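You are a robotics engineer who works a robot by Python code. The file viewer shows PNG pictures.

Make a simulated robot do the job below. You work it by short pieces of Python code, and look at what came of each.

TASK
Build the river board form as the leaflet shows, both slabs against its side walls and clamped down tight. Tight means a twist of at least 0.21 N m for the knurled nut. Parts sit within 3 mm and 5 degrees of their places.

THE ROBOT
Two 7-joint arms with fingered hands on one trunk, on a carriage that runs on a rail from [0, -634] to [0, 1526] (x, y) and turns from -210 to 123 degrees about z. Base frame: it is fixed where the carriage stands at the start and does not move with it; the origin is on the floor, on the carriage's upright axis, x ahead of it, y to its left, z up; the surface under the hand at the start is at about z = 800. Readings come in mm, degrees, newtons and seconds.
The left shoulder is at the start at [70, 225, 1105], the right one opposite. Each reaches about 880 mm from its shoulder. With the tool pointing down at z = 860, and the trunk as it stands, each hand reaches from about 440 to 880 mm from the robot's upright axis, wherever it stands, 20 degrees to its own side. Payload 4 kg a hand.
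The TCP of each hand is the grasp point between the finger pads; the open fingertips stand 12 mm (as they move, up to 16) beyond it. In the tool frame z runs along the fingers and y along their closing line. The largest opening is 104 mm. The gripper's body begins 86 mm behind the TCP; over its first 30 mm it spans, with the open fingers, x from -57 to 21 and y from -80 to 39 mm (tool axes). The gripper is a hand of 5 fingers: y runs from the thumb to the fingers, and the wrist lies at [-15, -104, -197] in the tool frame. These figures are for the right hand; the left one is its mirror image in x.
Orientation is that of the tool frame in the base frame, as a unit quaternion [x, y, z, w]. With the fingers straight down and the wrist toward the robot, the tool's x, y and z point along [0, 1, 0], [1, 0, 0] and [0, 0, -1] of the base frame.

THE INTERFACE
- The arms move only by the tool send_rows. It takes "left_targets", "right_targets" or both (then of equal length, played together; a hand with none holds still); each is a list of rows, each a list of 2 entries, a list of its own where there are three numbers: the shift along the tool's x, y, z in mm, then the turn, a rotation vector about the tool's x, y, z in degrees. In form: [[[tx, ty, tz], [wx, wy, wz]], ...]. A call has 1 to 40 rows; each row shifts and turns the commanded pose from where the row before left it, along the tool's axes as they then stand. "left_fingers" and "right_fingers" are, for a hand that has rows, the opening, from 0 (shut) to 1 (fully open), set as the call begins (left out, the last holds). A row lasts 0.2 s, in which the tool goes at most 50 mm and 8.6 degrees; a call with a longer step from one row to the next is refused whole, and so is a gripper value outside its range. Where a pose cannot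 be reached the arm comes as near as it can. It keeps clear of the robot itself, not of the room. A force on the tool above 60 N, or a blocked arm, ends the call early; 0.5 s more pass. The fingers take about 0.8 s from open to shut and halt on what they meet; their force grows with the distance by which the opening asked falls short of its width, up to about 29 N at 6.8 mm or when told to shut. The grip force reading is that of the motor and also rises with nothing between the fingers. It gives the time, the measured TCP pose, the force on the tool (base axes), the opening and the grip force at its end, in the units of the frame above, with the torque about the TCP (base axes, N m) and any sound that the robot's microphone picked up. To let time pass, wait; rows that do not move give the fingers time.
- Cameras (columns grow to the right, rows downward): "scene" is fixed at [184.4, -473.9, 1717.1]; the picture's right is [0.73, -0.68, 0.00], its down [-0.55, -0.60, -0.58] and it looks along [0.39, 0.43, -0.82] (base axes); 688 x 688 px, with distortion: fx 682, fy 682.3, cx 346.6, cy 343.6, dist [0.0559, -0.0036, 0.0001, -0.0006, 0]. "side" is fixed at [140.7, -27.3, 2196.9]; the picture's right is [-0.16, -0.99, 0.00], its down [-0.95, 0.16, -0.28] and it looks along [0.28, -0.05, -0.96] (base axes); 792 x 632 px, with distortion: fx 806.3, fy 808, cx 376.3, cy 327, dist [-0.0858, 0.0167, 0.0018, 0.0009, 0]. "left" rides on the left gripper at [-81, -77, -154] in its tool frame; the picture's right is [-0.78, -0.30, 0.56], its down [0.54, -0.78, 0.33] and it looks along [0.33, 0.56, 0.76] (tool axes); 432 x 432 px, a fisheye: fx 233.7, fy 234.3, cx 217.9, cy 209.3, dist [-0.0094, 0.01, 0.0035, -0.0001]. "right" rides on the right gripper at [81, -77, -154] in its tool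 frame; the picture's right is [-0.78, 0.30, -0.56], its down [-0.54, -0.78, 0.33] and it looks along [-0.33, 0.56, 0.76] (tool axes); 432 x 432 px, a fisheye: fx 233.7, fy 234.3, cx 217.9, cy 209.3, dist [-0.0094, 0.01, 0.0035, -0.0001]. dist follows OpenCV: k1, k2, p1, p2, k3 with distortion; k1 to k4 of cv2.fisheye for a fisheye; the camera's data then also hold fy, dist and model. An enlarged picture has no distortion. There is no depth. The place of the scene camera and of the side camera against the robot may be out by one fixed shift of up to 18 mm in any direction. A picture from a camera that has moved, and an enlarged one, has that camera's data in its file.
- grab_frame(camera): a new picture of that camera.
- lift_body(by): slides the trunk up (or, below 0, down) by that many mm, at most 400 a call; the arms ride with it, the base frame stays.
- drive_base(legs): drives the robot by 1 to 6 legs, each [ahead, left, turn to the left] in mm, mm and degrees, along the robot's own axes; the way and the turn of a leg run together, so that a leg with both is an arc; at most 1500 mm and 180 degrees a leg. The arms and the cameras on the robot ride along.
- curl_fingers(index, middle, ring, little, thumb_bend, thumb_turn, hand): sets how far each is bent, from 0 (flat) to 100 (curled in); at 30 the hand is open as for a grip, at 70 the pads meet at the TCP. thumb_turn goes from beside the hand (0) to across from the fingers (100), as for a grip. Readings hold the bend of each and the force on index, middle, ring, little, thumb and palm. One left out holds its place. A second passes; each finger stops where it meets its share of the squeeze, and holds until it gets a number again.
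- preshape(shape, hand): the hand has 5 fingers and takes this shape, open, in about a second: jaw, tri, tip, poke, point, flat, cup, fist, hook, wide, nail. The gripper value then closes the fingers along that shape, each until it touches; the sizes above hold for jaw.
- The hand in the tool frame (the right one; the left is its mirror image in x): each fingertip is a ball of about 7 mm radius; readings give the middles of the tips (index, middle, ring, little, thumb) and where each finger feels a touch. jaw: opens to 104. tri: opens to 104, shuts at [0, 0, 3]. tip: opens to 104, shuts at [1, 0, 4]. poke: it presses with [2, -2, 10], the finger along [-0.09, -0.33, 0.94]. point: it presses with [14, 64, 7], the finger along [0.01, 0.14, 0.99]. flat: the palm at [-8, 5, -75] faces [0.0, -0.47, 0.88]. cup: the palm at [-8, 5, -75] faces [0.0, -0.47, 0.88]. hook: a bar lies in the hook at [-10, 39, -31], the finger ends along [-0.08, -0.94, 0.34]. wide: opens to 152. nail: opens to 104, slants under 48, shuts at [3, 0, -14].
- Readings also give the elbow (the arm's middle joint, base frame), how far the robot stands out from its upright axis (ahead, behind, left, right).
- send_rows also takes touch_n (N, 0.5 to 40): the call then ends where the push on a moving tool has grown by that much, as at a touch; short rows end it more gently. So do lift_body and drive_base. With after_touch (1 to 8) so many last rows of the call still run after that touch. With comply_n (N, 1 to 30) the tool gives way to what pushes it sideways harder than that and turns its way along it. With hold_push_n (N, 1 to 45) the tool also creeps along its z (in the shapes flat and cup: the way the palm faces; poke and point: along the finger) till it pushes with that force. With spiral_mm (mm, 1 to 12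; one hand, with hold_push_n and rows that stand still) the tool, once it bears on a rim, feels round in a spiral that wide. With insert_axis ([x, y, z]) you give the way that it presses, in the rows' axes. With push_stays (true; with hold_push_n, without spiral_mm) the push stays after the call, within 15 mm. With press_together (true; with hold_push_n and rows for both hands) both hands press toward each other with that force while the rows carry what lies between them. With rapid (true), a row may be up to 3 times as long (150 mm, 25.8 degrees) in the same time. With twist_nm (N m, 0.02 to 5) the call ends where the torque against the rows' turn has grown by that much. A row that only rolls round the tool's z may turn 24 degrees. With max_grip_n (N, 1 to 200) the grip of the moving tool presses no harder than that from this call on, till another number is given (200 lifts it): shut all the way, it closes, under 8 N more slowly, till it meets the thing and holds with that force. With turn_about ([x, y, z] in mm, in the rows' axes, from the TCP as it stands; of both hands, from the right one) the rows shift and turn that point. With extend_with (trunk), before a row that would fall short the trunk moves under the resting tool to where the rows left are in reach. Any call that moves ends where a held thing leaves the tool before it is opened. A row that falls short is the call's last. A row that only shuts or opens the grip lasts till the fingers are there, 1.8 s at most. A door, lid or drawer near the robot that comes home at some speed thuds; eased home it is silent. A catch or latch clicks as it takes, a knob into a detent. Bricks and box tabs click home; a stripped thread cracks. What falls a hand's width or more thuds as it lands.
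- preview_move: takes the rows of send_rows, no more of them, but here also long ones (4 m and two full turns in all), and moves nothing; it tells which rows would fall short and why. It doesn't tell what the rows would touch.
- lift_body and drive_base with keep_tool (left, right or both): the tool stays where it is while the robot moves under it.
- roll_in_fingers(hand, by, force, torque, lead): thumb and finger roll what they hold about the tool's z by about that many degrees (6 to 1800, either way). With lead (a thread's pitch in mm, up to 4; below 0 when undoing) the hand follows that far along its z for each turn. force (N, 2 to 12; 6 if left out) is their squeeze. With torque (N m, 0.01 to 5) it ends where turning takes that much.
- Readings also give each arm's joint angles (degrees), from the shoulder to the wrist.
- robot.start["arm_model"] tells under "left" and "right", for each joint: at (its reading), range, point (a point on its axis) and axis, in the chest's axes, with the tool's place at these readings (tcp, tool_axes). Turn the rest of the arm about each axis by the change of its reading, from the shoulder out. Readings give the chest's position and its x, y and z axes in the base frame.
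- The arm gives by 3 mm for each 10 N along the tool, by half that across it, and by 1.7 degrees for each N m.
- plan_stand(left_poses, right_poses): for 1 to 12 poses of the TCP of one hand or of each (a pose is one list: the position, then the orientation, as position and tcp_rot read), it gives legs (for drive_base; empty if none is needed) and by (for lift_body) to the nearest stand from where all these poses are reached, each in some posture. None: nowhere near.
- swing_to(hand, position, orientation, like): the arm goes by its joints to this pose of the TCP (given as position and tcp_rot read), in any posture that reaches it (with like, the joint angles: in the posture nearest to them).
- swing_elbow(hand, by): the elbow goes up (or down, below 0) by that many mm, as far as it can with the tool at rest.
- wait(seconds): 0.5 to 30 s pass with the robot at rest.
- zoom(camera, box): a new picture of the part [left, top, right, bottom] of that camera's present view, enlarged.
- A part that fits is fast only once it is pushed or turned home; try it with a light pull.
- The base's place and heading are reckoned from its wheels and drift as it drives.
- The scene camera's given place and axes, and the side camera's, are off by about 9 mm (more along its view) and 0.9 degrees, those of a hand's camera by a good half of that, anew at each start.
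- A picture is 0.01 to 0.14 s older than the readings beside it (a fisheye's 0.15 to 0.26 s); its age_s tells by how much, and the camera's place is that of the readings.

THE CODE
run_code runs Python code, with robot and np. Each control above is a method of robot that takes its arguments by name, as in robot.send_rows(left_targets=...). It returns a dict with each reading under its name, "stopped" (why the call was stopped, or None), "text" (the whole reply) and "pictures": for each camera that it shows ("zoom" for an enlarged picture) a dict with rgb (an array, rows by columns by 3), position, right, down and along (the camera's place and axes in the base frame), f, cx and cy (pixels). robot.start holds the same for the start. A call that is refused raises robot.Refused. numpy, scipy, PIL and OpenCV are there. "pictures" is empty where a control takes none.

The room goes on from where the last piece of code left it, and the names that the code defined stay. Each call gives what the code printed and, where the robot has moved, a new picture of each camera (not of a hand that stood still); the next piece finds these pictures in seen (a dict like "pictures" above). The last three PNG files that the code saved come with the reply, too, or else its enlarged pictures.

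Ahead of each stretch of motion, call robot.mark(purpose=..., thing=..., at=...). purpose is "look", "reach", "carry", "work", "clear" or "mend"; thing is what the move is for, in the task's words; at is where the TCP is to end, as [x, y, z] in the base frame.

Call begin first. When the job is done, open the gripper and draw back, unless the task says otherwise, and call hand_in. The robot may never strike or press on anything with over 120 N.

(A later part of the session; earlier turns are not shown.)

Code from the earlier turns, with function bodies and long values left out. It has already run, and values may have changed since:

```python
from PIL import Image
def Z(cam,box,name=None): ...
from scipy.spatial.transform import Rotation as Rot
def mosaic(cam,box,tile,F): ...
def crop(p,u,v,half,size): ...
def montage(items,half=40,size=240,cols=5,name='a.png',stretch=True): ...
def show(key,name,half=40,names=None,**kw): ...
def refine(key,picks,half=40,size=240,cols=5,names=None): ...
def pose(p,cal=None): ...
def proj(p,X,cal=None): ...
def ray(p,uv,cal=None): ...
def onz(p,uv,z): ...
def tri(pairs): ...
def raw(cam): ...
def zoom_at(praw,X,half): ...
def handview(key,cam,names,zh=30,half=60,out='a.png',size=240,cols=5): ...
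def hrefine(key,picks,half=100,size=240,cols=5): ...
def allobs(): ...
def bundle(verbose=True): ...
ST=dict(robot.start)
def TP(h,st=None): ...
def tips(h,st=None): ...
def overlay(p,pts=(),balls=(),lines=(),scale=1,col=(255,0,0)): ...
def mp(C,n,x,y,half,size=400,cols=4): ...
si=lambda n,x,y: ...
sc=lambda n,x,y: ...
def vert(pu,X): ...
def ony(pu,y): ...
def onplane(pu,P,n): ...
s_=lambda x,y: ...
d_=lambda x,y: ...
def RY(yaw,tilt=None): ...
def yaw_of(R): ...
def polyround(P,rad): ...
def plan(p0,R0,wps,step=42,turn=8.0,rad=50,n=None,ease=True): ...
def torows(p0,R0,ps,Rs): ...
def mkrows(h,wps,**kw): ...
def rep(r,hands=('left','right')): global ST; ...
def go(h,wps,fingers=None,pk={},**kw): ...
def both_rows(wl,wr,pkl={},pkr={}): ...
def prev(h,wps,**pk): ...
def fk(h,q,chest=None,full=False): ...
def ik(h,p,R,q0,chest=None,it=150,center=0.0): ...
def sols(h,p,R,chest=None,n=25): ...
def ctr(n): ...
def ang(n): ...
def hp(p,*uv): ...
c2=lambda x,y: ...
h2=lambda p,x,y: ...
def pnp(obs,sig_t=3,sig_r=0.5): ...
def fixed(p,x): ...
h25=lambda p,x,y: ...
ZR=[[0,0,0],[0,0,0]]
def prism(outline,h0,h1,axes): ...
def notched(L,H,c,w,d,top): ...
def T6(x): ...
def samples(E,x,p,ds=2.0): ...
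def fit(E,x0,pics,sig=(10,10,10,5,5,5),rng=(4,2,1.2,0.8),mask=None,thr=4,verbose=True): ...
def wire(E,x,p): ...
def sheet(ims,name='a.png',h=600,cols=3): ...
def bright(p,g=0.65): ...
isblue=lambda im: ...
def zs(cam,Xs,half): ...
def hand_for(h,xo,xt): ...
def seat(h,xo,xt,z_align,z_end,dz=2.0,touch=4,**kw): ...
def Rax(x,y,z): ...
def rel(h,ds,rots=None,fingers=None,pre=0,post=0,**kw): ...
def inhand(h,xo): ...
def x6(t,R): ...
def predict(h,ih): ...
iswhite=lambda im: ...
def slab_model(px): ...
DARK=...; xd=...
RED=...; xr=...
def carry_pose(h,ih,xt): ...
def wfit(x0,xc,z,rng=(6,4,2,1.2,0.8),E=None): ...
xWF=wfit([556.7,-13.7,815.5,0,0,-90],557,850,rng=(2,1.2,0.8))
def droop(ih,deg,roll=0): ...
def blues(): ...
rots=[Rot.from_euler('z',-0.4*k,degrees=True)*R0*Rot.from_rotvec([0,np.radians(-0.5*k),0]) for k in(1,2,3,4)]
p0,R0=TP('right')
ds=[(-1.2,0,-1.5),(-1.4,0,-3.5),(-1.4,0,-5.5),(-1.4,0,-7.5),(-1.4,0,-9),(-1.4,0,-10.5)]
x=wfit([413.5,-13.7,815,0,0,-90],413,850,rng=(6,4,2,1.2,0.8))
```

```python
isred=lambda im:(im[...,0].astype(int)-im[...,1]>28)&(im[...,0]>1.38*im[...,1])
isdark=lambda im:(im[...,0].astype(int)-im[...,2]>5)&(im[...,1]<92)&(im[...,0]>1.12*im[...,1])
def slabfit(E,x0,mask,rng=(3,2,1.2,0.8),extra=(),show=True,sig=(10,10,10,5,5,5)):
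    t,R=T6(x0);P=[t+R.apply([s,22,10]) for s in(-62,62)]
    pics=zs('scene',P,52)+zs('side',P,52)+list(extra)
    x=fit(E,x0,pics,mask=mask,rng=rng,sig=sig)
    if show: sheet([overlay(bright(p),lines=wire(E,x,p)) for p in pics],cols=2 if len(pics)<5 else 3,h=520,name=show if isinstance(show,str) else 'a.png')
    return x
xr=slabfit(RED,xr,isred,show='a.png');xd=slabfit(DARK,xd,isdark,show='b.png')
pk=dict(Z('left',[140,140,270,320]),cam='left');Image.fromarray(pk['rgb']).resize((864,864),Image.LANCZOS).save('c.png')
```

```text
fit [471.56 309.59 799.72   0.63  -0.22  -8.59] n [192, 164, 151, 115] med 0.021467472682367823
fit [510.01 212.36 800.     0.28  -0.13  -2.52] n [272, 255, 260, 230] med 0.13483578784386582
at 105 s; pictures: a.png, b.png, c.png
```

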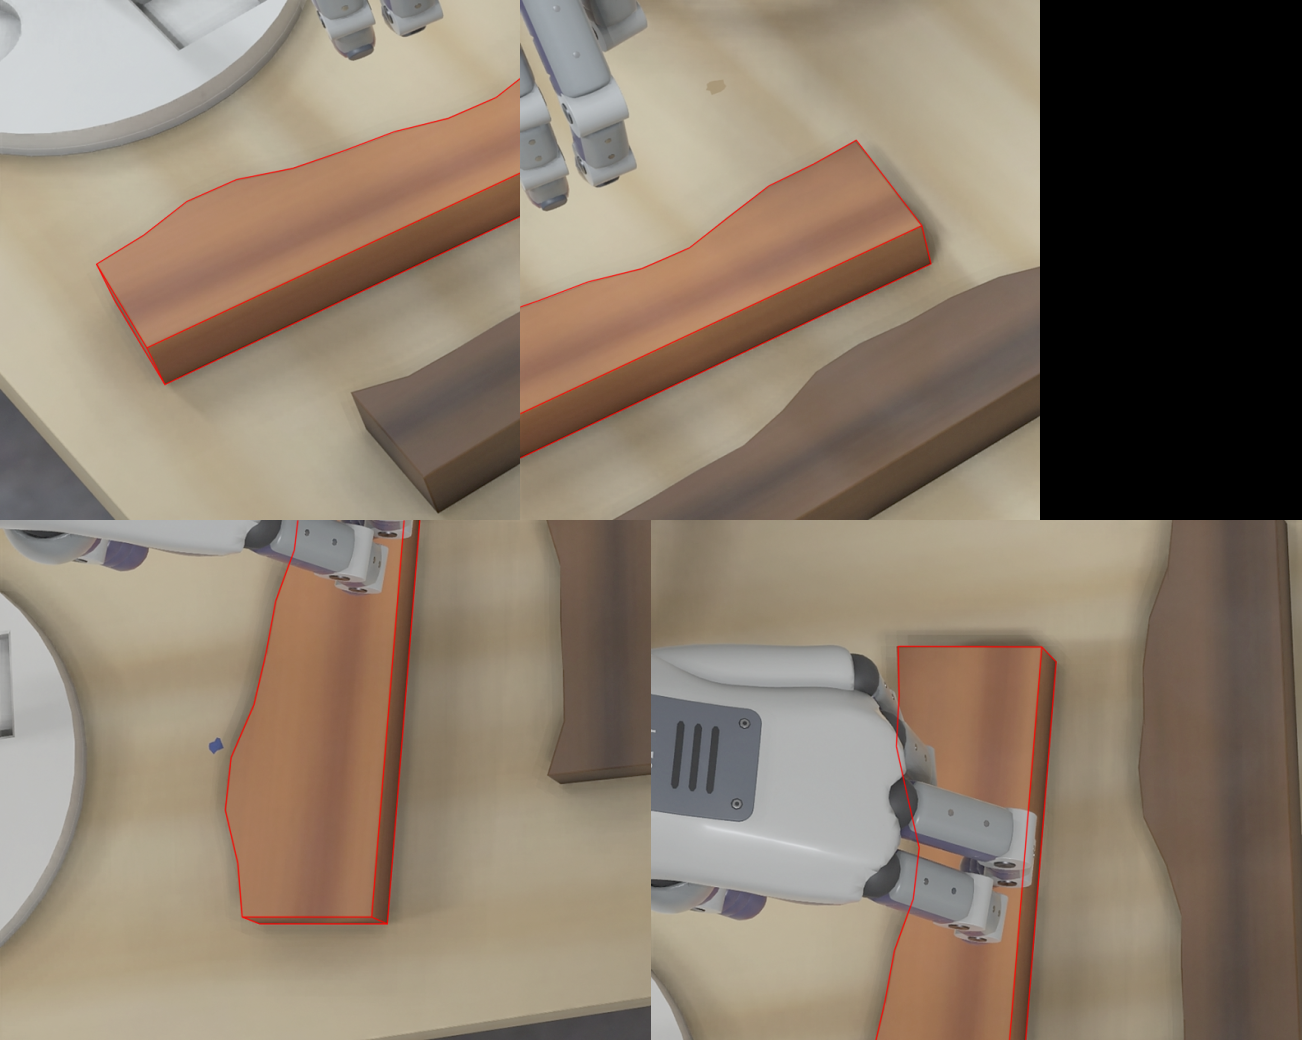

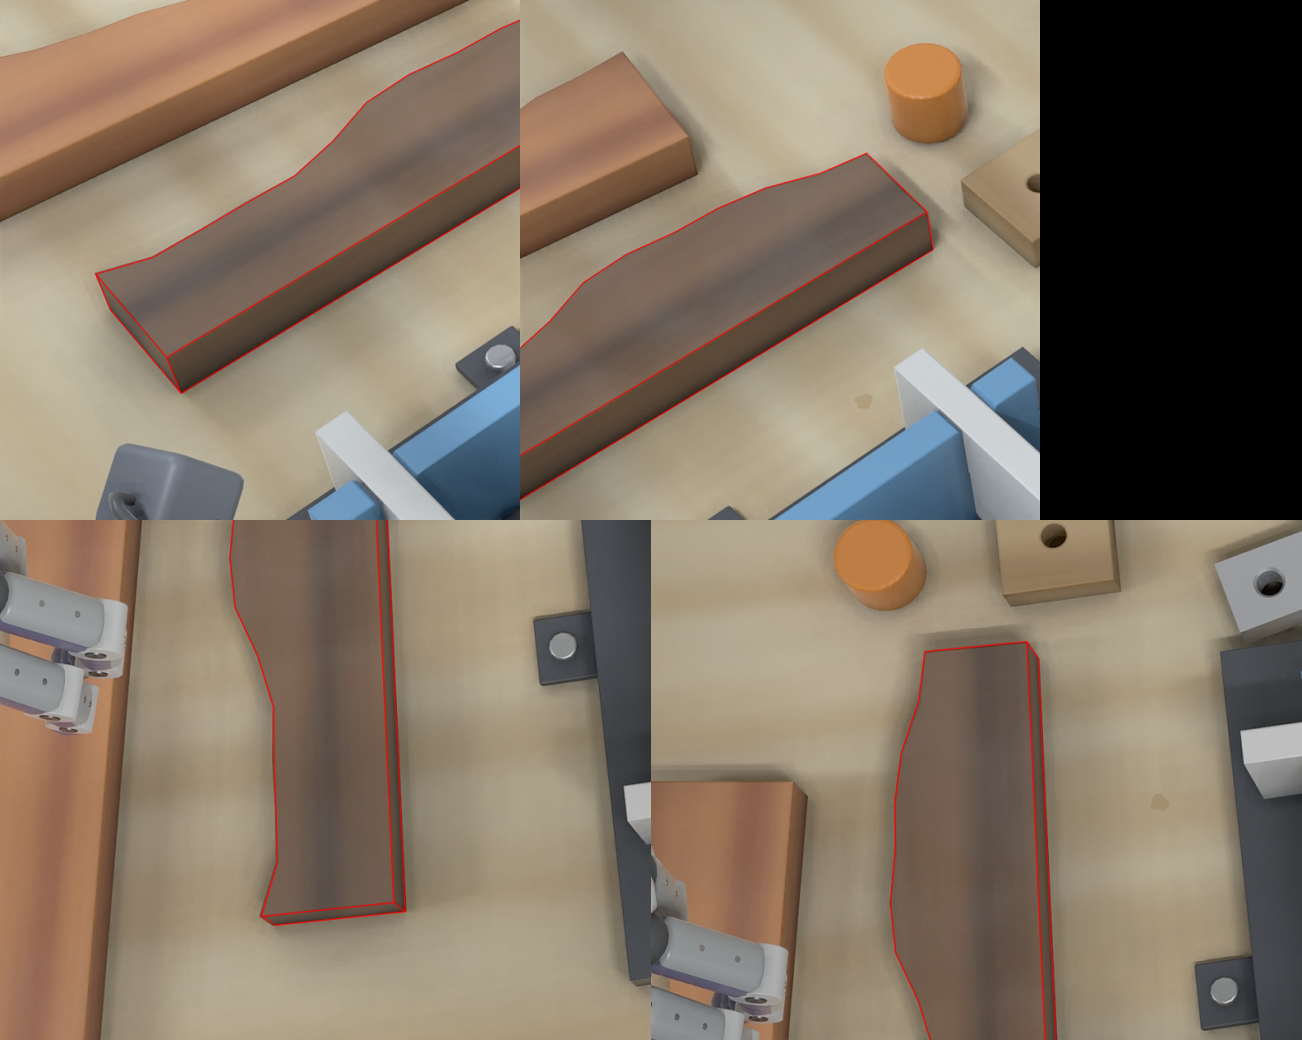

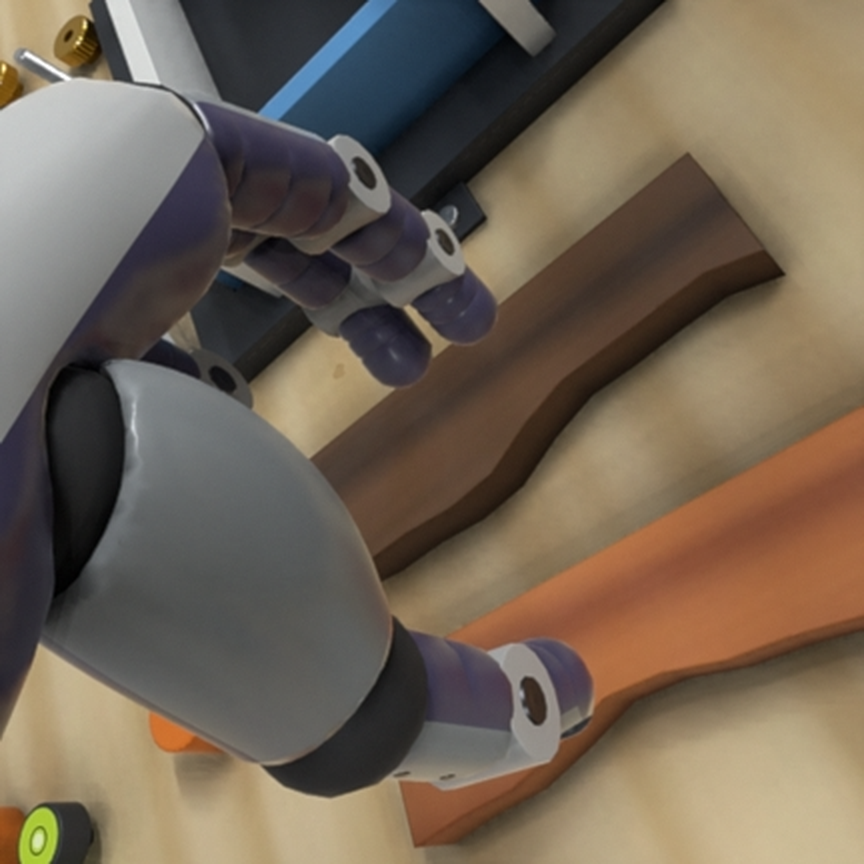

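```python
pL,RL=TP('left')
for lab,uv,xt in[('PIP',(364,173),-17),('DIP',(445,238),-16),('thIP',(533,699),-9),('thback',(552,758),-7),('thMCPback',(330,795),0)]:
    X=onplane(h2(pk,*uv),pL+RL.apply([xt,0,0]),RL.apply([1,0,0]));print(lab,RL.inv().apply(X-pL))
print(ST['left_fingertips'])
t,R=T6(np.r_[xr[:2],800.6,0,0,xr[5]]);pgr=t+R.apply([-4,21.3,15.5]);Rgr=RY(-90+xr[5])
p0,R0=TP('right')
rr=[ZR]+mkrows('right',[((p0[0]+1,p0[1]-7,925),RY(0,[0,6,0])),((450,-230,950),RY(70))],rad=45)
rl=mkrows('left',[(pgr+[0,0,50],Rgr),(pgr,Rgr)],n=7);rl=[ZR]*(len(rr)-len(rl)-1)+rl+[ZR]
print(len(rr),pgr)
robot.mark(purpose='reach',thing='red slab',at=pgr.tolist())
r=rep(robot.send_rows(left_targets=rl,right_targets=rr,right_fingers=0.25));print(R.inv().apply(tips('left')[[0,1,4]]-t))
```

```text
PIP [-17.    47.76 -35.78]
DIP [-16.    46.49 -10.37]
thIP [ -9.   -44.45 -22.16]
thback [ -7.   -51.89 -18.57]
thMCPback [ -0.   -53.6  -57.88]
[[-8.8, 36.9, 4.2], [9.0, 37.7, 3.8], [25.8, -7.1, -55.1], [35.9, -8.2, -62.4], [0.9, -37.8, 3.4]]
14 [470.79 331.25 816.1 ]
t 109.5 stopped: None |  {}
  left [471.3 331.4 817.5] ypr [-98.6    0.12  -0.11] F [0.0, -0.1, 0.7] T [0.0, -0.03, -0.02] w 60.1 g 0.0 [0.1, 0.0, 0.0, 0.0, 0.1, 0.0] q [44.3, 63.7, -44.7, 91.8, 108.1, -85.7, -79.1]
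  right [ 452.8 -228.7  950.8] ypr [70.55 -0.17  0.32] F [-0.7, 0.0, 0.5] T [-0.01, 0.02, -0.01] w 27.2 g 0.1 [0.0, 0.0, 0.1, 0.1, 0.0, 0.0] q [73.8, 71.1, -64.5, 117.0, 106.6, -67.8, -27.6]
[[-12.33 -15.38  12.8 ]
 [  5.47 -16.18  13.16]
 [ -2.61  59.32  13.42]]
at 109 s; pictures: scene, right, left, side
```

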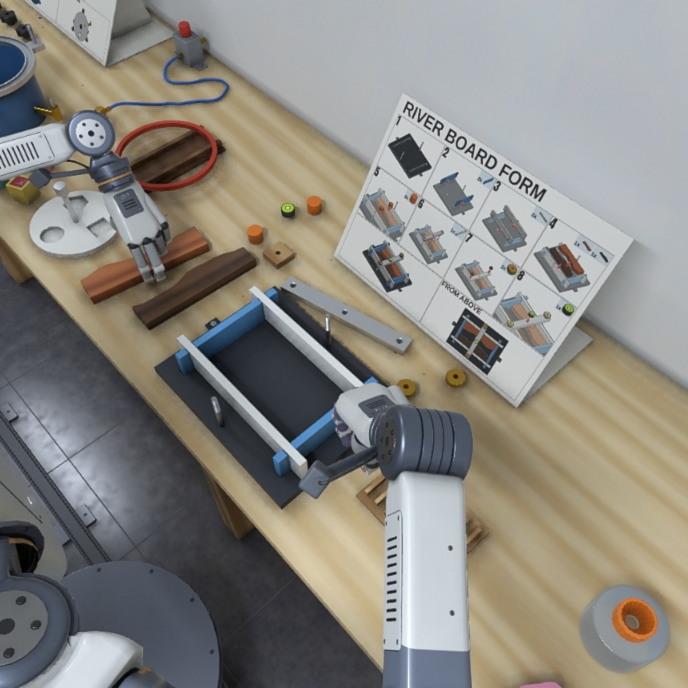

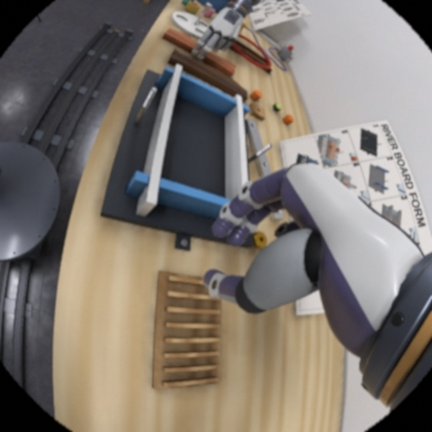

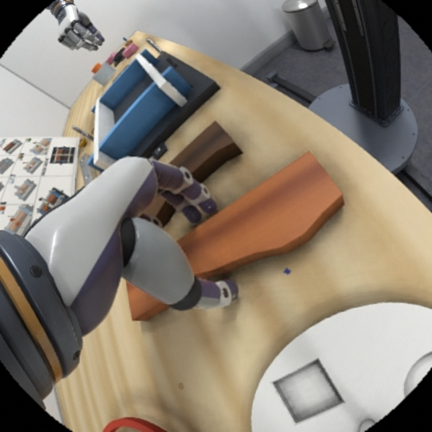

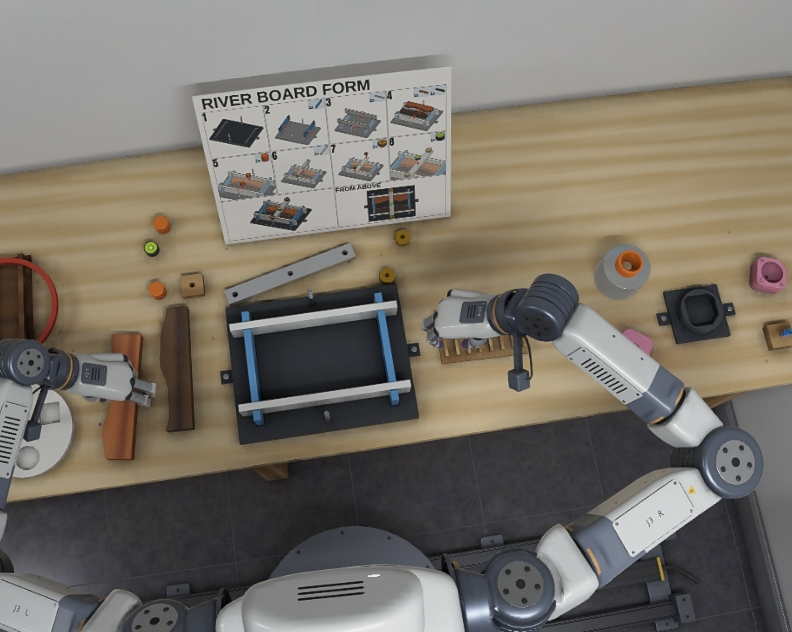

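```python
xWN=wfit([413.5,-13.9,815,0,0,-90],413,850,rng=(3,2,1.2,0.8));xWF=wfit(xWF,557,850,rng=(2,1.2,0.8));xBL,xBR=blues()
r=rep(robot.send_rows(left_targets=[ZR]*5,left_fingers=0.0,max_grip_n=16),['left']);print(r['left_fingertips'],r.get('left_touch'))
xr=slabfit(RED,xr,isred,show='b.png',rng=(4,2,1.2,0.8))
```

```text
fit [415.05 -14.55 814.25   0.2    0.05 -90.02] n [183, 224, 166, 172] med 0.0946393734669765
fit [556.27 -13.98 814.15   0.27   0.23 -89.97] n [224, 175, 204, 204] med 0.02020998498843199
fit [485.33 101.79 811.18   0.11   0.03   0.18] n [205, 176, 174, 153] med 0.08796468636092844
fit [ 485.27 -129.88  811.6     0.04   -0.21    0.15] n [160, 83, 180, 162] med 0.021256557580298985
t 111.8 stopped: None |  {'left_mean force': [-0.14, 0.07, 0.26], 'right_mean force': [-0.06, -0.05, 0.0]}
  left [471.5 331.4 817.4] ypr [-98.72   0.13  -0.22] F [-0.1, 0.3, -0.4] T [-0.04, -0.01, 0.0] w 36.1 g 15.9 [7.5, 7.0, 0.1, 0.0, 14.5, 0.0] q [44.3, 63.7, -44.7, 91.7, 108.1, -85.7, -79.1]
[[-8.6, 25.0, 3.6], [8.6, 25.8, 3.8], [24.5, -7.1, -64.2], [36.6, -6.3, -70.0], [-0.6, -26.8, 2.7]] [[-8.5, 20.0, 3.5], [8.9, 19.9, 3.5], None, None, [-1.8, -21.4, 3.1]]
fit [471.8  310.84 799.62   0.65  -0.17  -8.21] n [144, 125, 124, 101] med 0.09022449356065525
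at 112 s; pictures: scene, left, side, a.png, b.png
```

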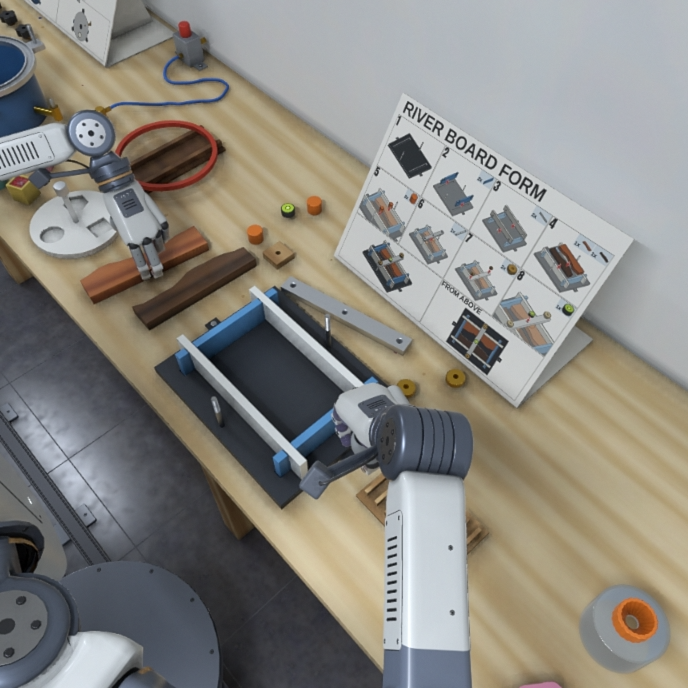

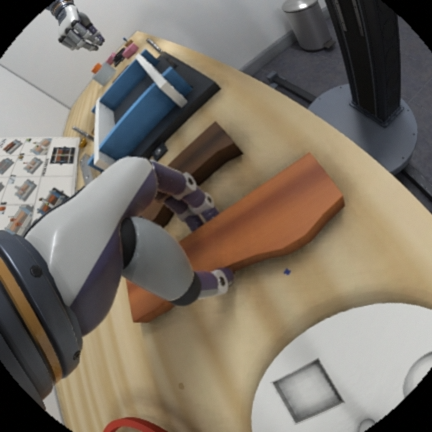

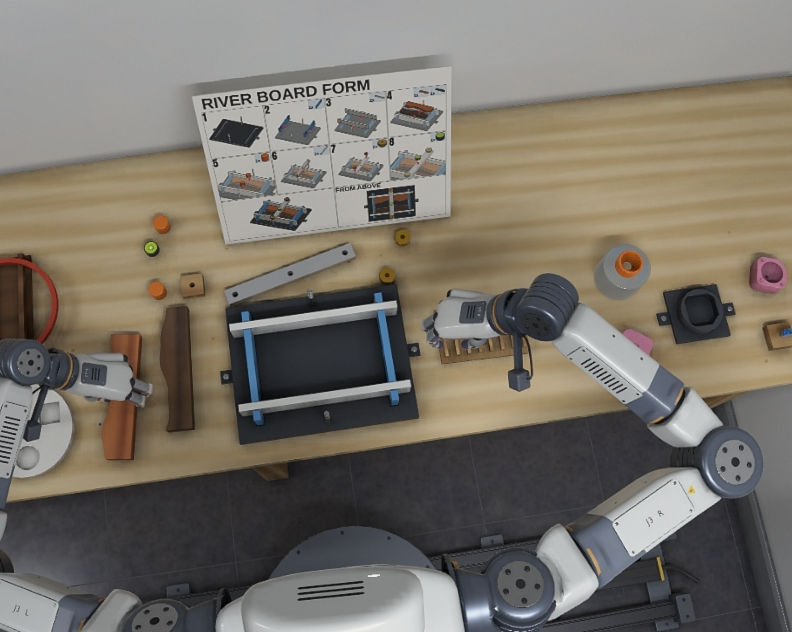

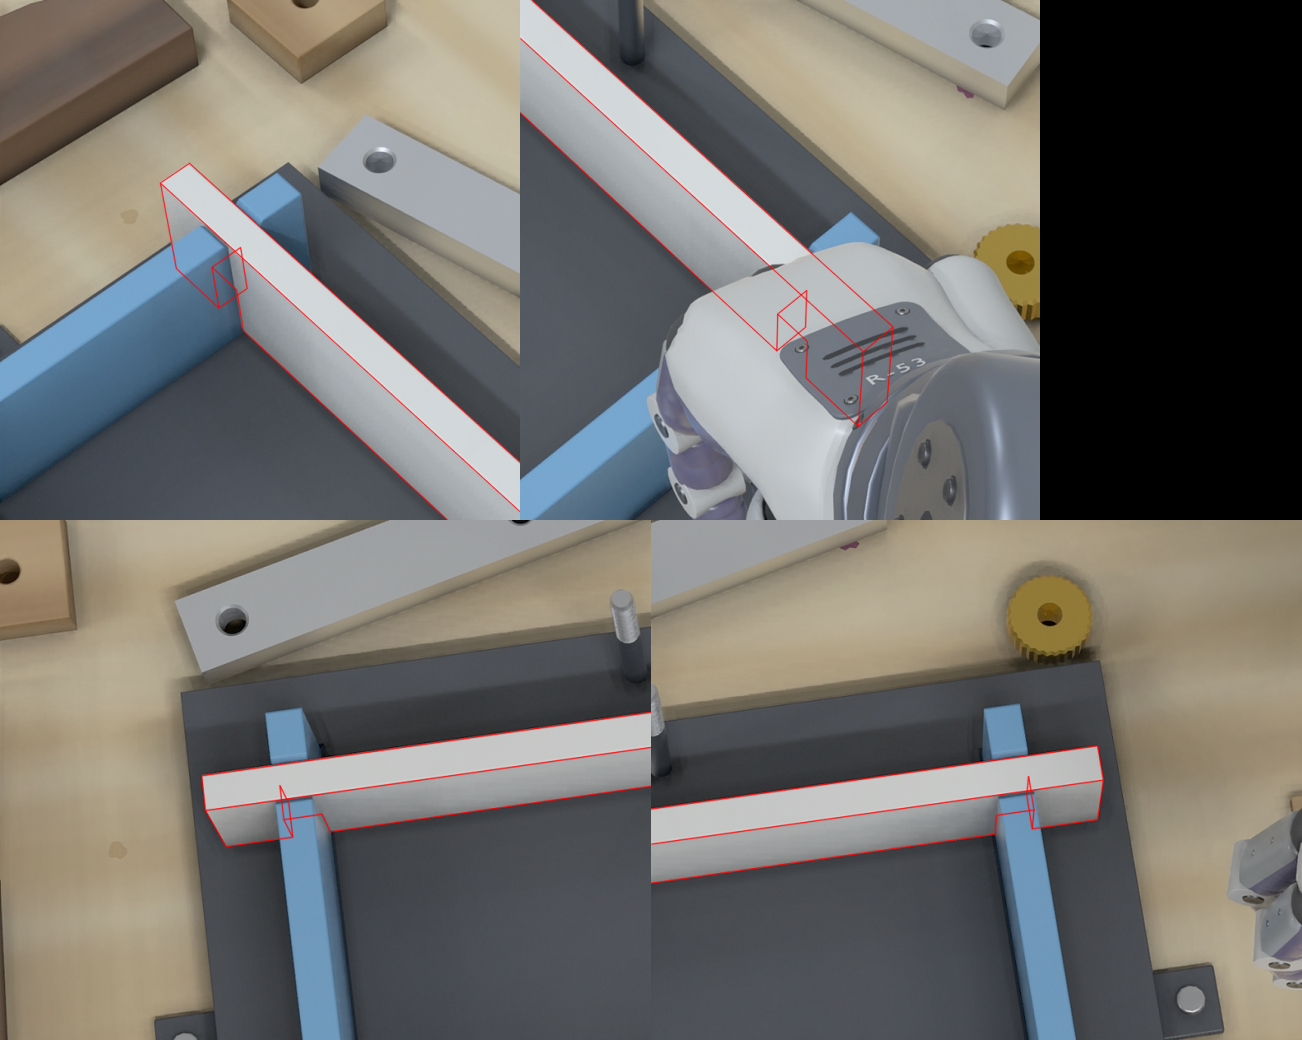

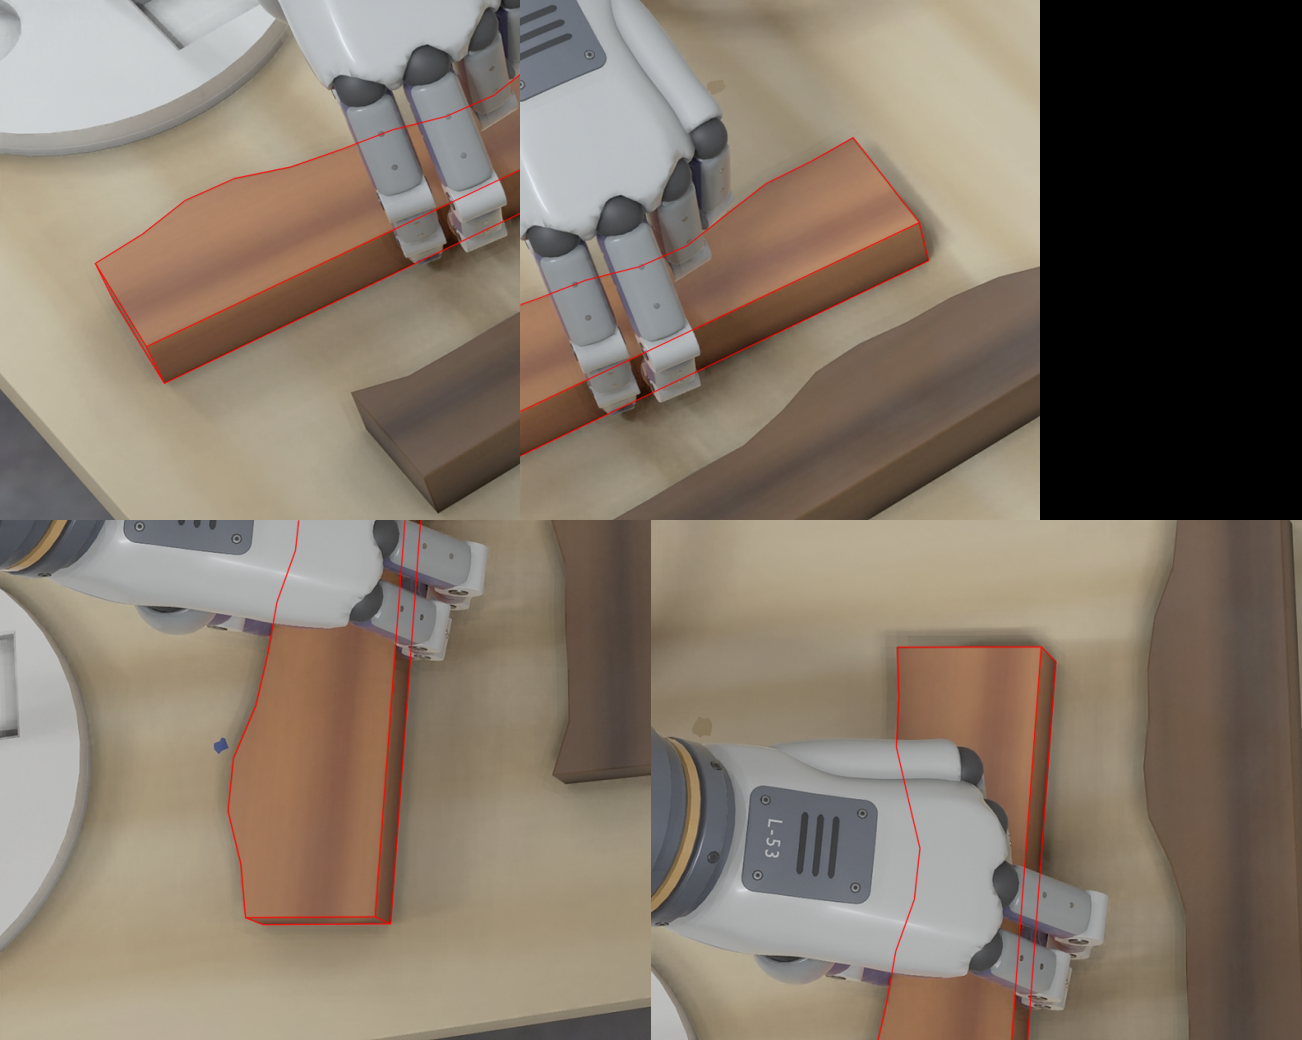

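```python
ih=inhand('left',xr);p0,R0=TP('left');print(ih[0])
YR,YL=-123.9,95.85
def tipped(xs,th,ylow,zlow,yaw=90):
    """slab pose with its right (-y) bottom edge at (ylow,zlow), tipped by th"""
    a=np.radians(th);return np.array([xs,ylow+109*np.cos(a),zlow+109*np.sin(a),0,-th if yaw>0 else th,yaw])
xt=tipped(513,6,YR+7,851)
pt,Rt=carry_pose('left',ih,xt);print(pt,yaw_of(Rt))
wps=[((p0[0],p0[1],912),R0),((pt[0],pt[1]+25,918),Rt),(pt,Rt)]
rows=mkrows('left',wps,rad=40,step=34,turn=7)+[ZR]
print(len(rows),robot.preview_move(left_targets=rows)['text'])
Cs=np.array([[x,y,0] for x in(-109,109) for y in(0,50)])
for p,R in list(zip(*plan(p0,R0,wps,rad=40,step=34,turn=7))):
    W=p+R.apply(ih[0]+ih[1].apply(Cs));print(p.round(),W[0].round(),W[1].round(),W[2].round())
```

```text
[ 3.44 20.2  17.86]
[492.5  -13.49 879.53] [-0.51 -0.88  5.73]
22 every row is in reach
left fingertips at the last pose, as now bent (base frame): [[518.0, -23.0, 874.0], [518.0, -5.0, 876.0], [486.0, 4.0, 945.0], [486.0, 15.0, 952.0], [466.0, -14.0, 875.0]]
[472. 331. 827.] [364. 326. 809.] [371. 376. 810.] [580. 295. 810.]
[472. 331. 851.] [364. 326. 833.] [371. 376. 833.] [580. 295. 833.]
[472. 330. 884.] [364. 325. 866.] [371. 375. 866.] [580. 294. 866.]
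[473. 314. 908.] [365. 307. 890.] [372. 356. 890.] [581. 279. 891.]
[473. 303. 912.] [368. 284. 893.] [368. 334. 893.] [586. 282. 895.]
[475. 284. 913.] [372. 252. 893.] [366. 302. 894.] [589. 276. 897.]
[476. 262. 913.] [378. 218. 893.] [367. 267. 894.] [590. 268. 898.]
[478. 240. 914.] [385. 185. 892.] [368. 232. 894.] [590. 259. 899.]
[479. 217. 914.] [394. 152. 892.] [372. 197. 893.] [589. 250. 900.]
[480. 195. 915.] [404. 120. 891.] [376. 162. 893.] [586. 241. 902.]
[482. 173. 915.] [415.  90. 891.] [383. 128. 892.] [581. 231. 903.]
[483. 151. 915.] [427.  60. 891.] [390.  94. 892.] [575. 220. 904.]
[485. 128. 916.] [440.  32. 890.] [399.  61. 891.] [567. 208. 906.]
[486. 106. 916.] [453.   5. 890.] [410.  30. 891.] [559. 195. 907.]
[488.  84. 917.] [467. -20. 890.] [421.  -1. 891.] [549. 181. 908.]
[489.  62. 917.] [481. -44. 890.] [433. -31. 890.] [539. 165. 910.]
[490.  43. 917.] [495. -63. 889.] [446. -55. 889.] [527. 152. 910.]
[491.  33. 916.] [508. -71. 887.] [458. -70. 887.] [515. 146. 910.]
[492.   8. 904.] [513. -95. 876.] [463. -95. 876.] [513. 122. 899.]
[492.  -8. 888.] [ 513. -111.  859.] [ 463. -111.  859.] [513. 105. 882.]
[492. -13. 880.] [ 513. -117.  851.] [ 463. -117.  851.] [513. 100. 874.]
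at 112 s; pictures: scene, side
```

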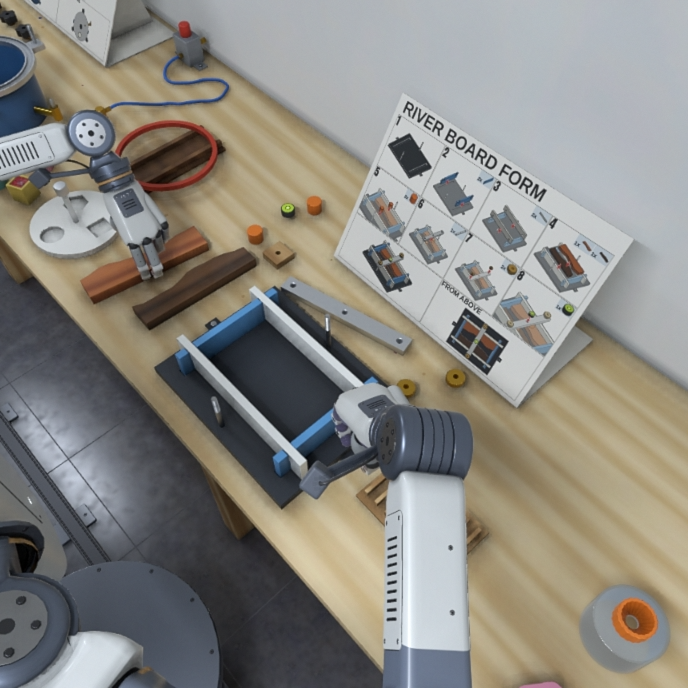

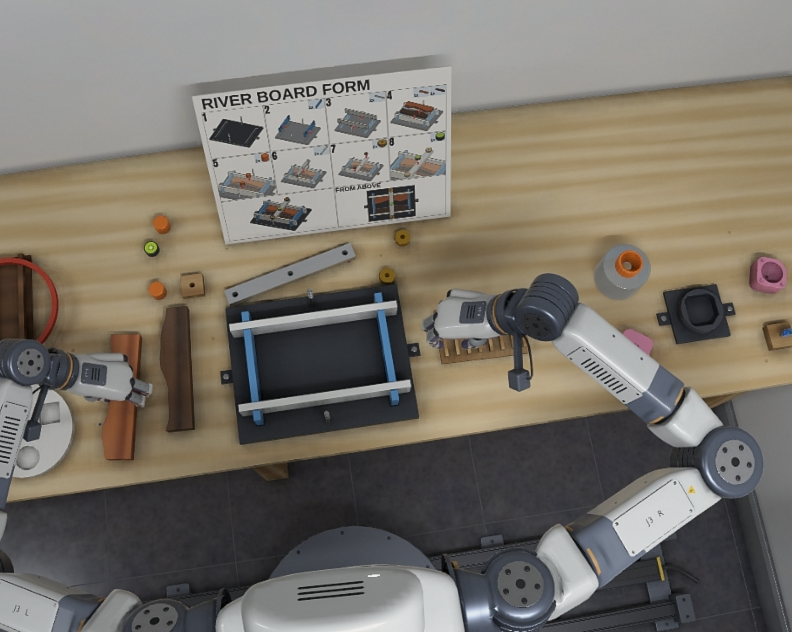

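```python
robot.mark(purpose='carry',thing='red slab',at=[492.5,-17.5,833])
r=rep(robot.send_rows(left_targets=rows),['left']);print(r.get('left_touch'))
```

```text
t 116.5 stopped: None |  {}
  left [493.5 -13.8 878. ] ypr [-0.51 -1.08  6.07] F [-0.1, -0.2, -1.4] T [-0.03, 0.02, 0.0] w 36.1 g 15.8 [7.4, 6.8, 0.1, 0.1, 14.3, 0.1] q [75.8, 15.6, -81.8, 112.5, 39.9, -104.8, 84.1]
[[-8.5, 19.3, 3.6], [9.2, 20.0, 4.4], None, None, [-0.6, -22.8, 2.8]]
at 117 s; pictures: scene, left, side
```

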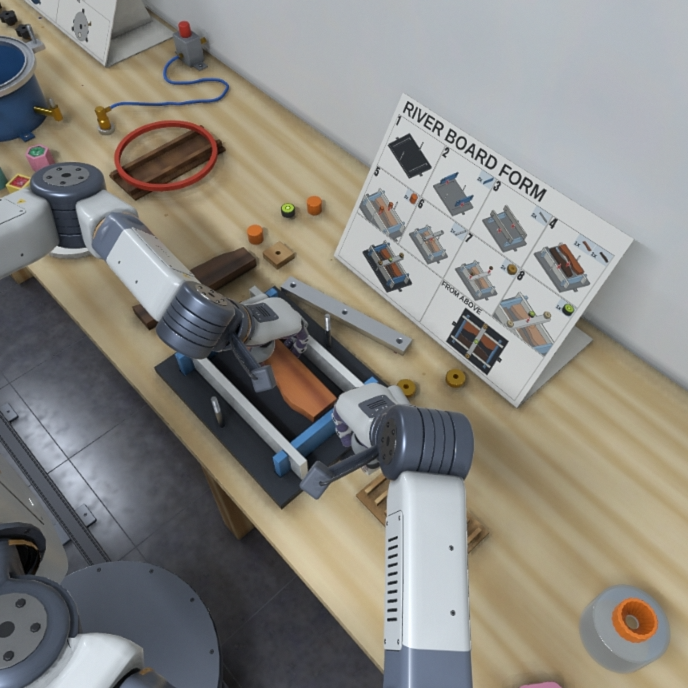

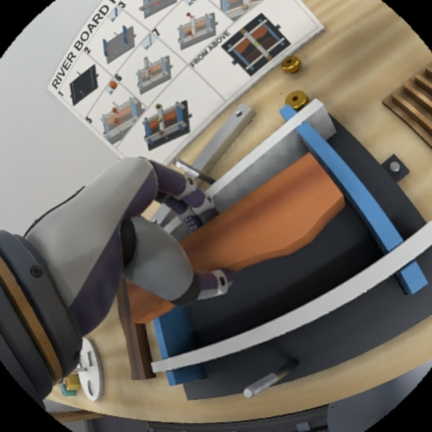

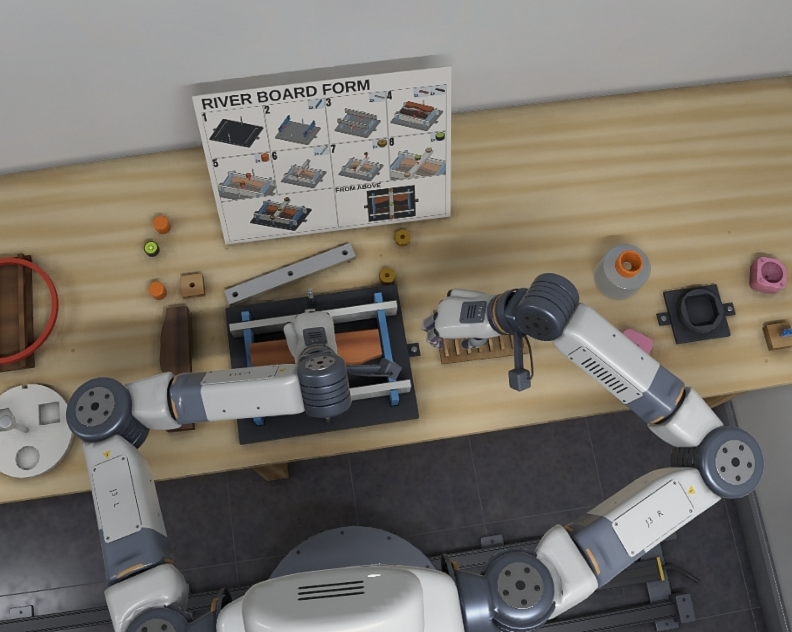

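```python
xp=predict('left',ih);print(xp)
xr=slabfit(RED,xp,isred,rng=(6,4,2,1.2,0.8))
```

```text
[514.07  -8.71 860.97  -0.2   -6.34  90.  ]
fit [513.47  -9.08 861.69  -1.54  -6.12  89.87] n [161, 23, 128, 47] med 0.09048799244101748
at 117 s; pictures: a.png
```

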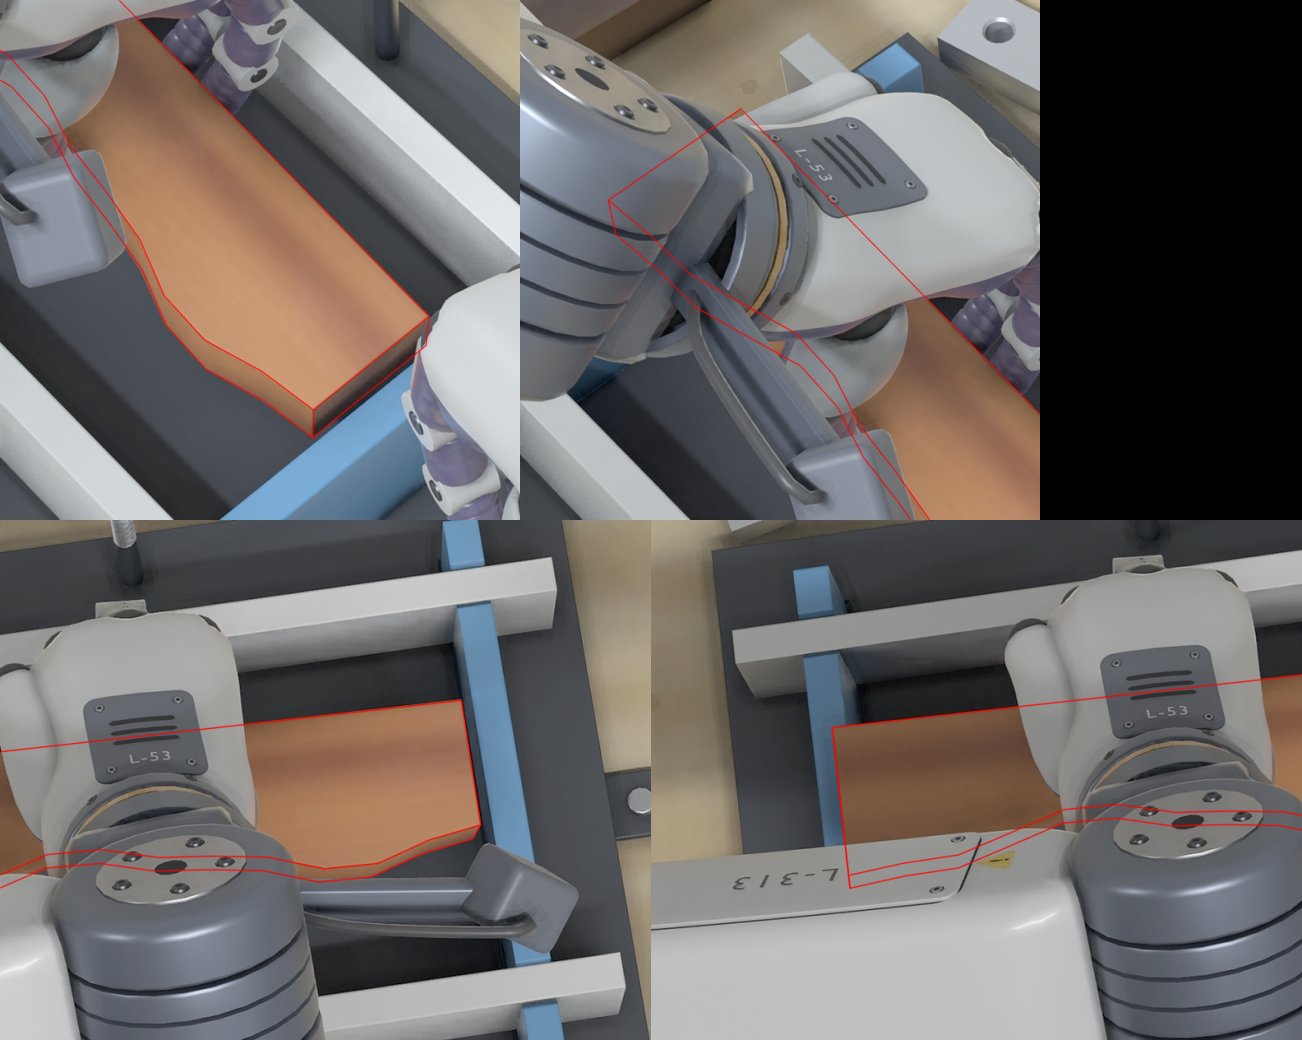

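```python
def level_in(h,x,xs,yaw,th0,zlow=849,inter=0.7):
    p0,R0=TP(h);P=[]
    for th in (th0,th0,th0*.75,th0*.5,th0*.25,0):
        yl=YR+(860-zlow)*np.tan(np.radians(th))-inter+(2.5 if not P else 0)
        P.append(hand_for(h,x,tipped(xs,th,yl,zlow,yaw)))
    return torows(p0,R0,[a for a,b in P],[b for a,b in P])
rows=level_in('left',xr,513,90.15,6)
r=rep(robot.send_rows(left_targets=rows+[ZR],touch_n=6),['left'])
xr=slabfit(RED,[513,-15,849,0,0,90],isred,rng=(6,4,2,1.2,0.8))
```

```text
t 118.1 stopped: None |  {}
  left [492.6 -18.8 866.2] ypr [-0.32  0.65  0.  ] F [0.9, -0.1, -0.4] T [0.02, -0.02, 0.01] w 36.0 g 16.1 [7.5, 6.9, 0.0, 0.1, 14.3, 0.0] q [72.5, 18.1, -79.8, 113.4, 39.3, -99.8, 85.5]
fit [512.68 -15.41 848.46   0.05   0.08  90.04] n [173, 61, 116, 72] med 0.09046630310878678
at 118 s; pictures: scene, left, side, a.png
```

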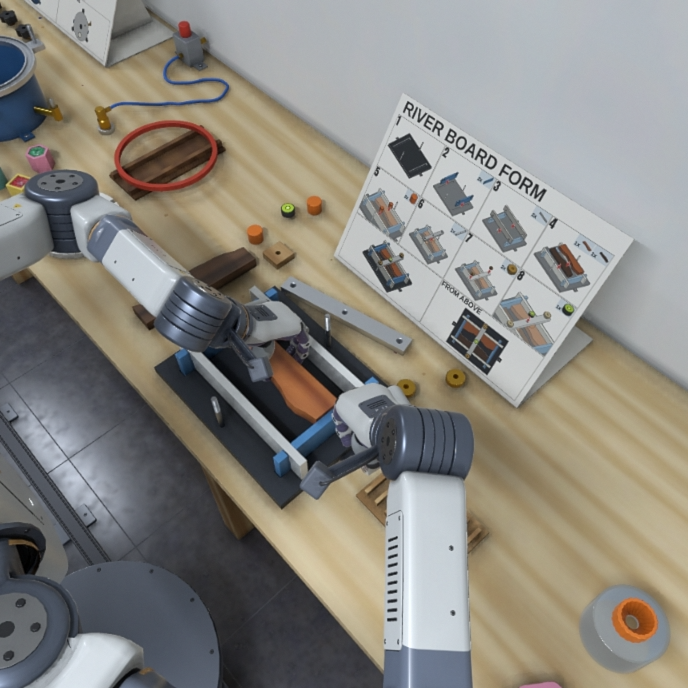

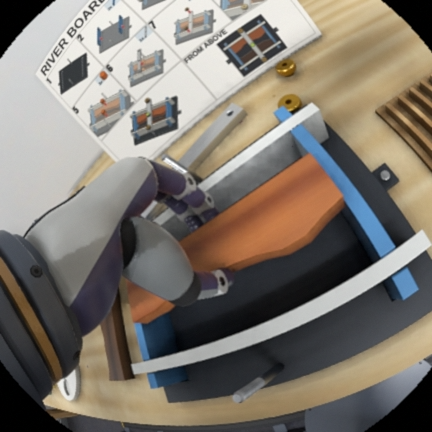

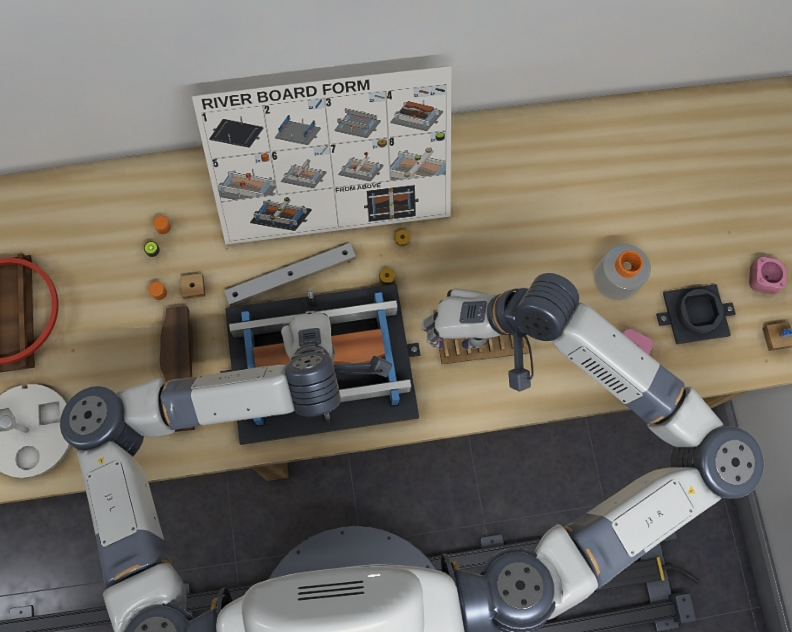

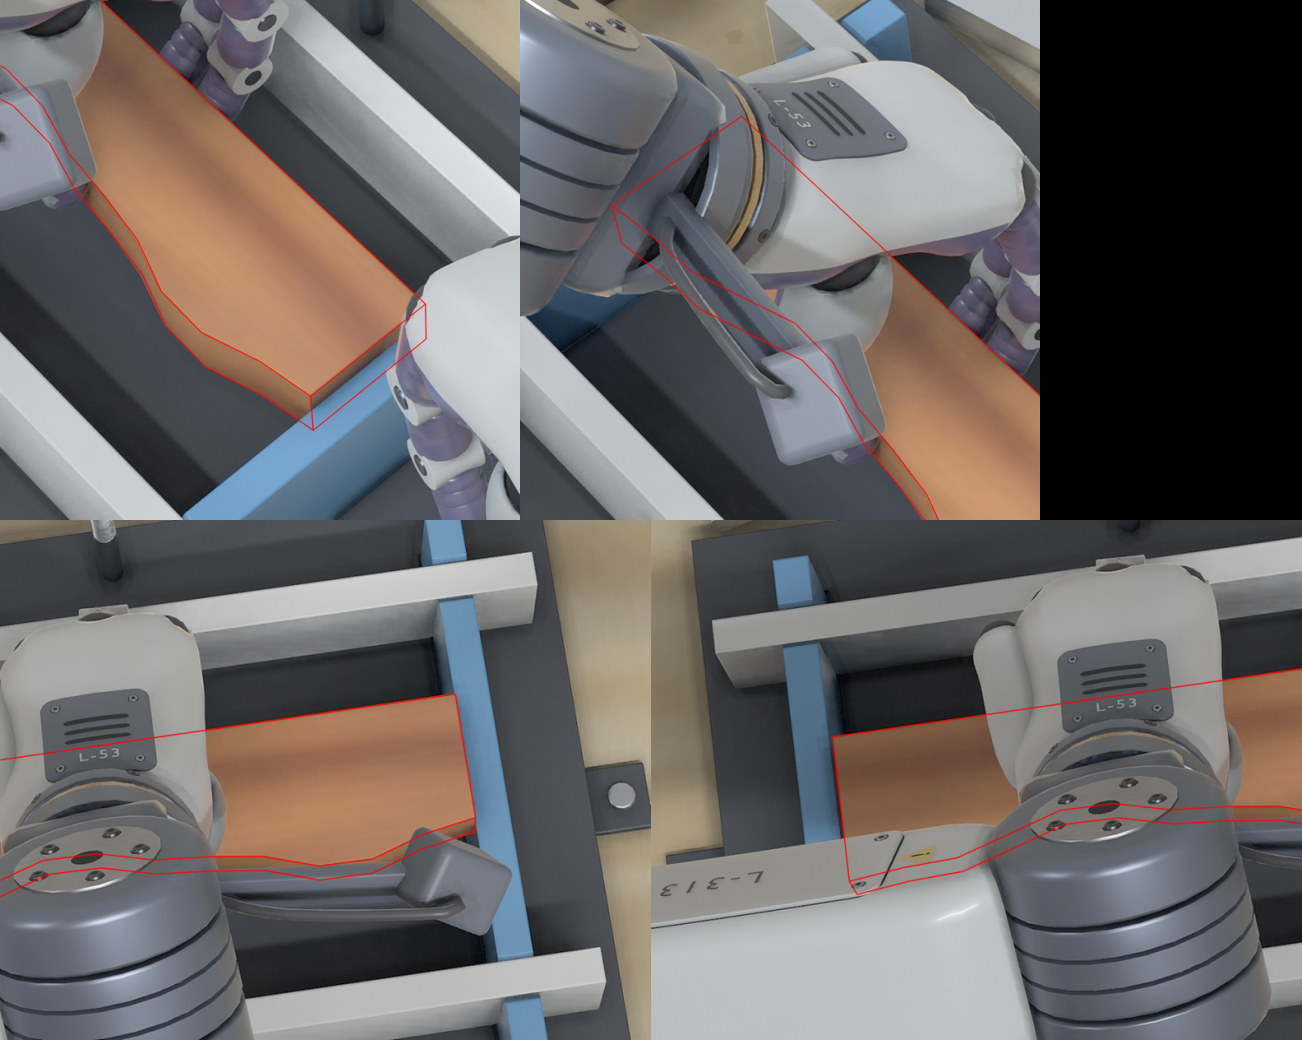

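```python
r=seat('left',xr,[513,-14.1,0,0,0,90.1],845,811,dz=4,touch=4);print(r['left_fingertips'],r.get('left_touch'))
xr=slabfit(RED,[513,-14,TP('left')[0][2]-17.8,0,0,90],isred,rng=(6,4,2,1.2,0.8))
```

```text
t 121.0 stopped: stopped in row 10 (left hand): the force on the tool changed by as much as was asked; the commanded pose now lies on the row's line, as far along as the tool got |  {}
  left [492.8 -19.5 833.2] ypr [-0.32  0.49  0.  ] F [0.3, -0.7, -0.1] T [0.01, 0.01, 0.01] w 35.9 g 16.3 [8.0, 7.5, 0.1, 0.0, 14.9, 0.0] q [69.5, 18.7, -82.9, 112.5, 35.2, -96.7, 86.5]
[[-8.6, 25.0, 3.6], [8.6, 25.8, 3.8], [25.0, -5.3, -66.3], [36.4, -5.8, -70.3], [-0.6, -26.8, 2.7]] [[-9.6, 20.1, 4.3], [8.8, 19.7, 4.1], None, None, [-0.6, -22.5, 2.6]]
fit [525.02 -15.9  792.97 -12.19  15.48  84.14] n [111, 44, 76, 20] med 0.12725100615300416
at 121 s; pictures: scene, left, side, a.png
```

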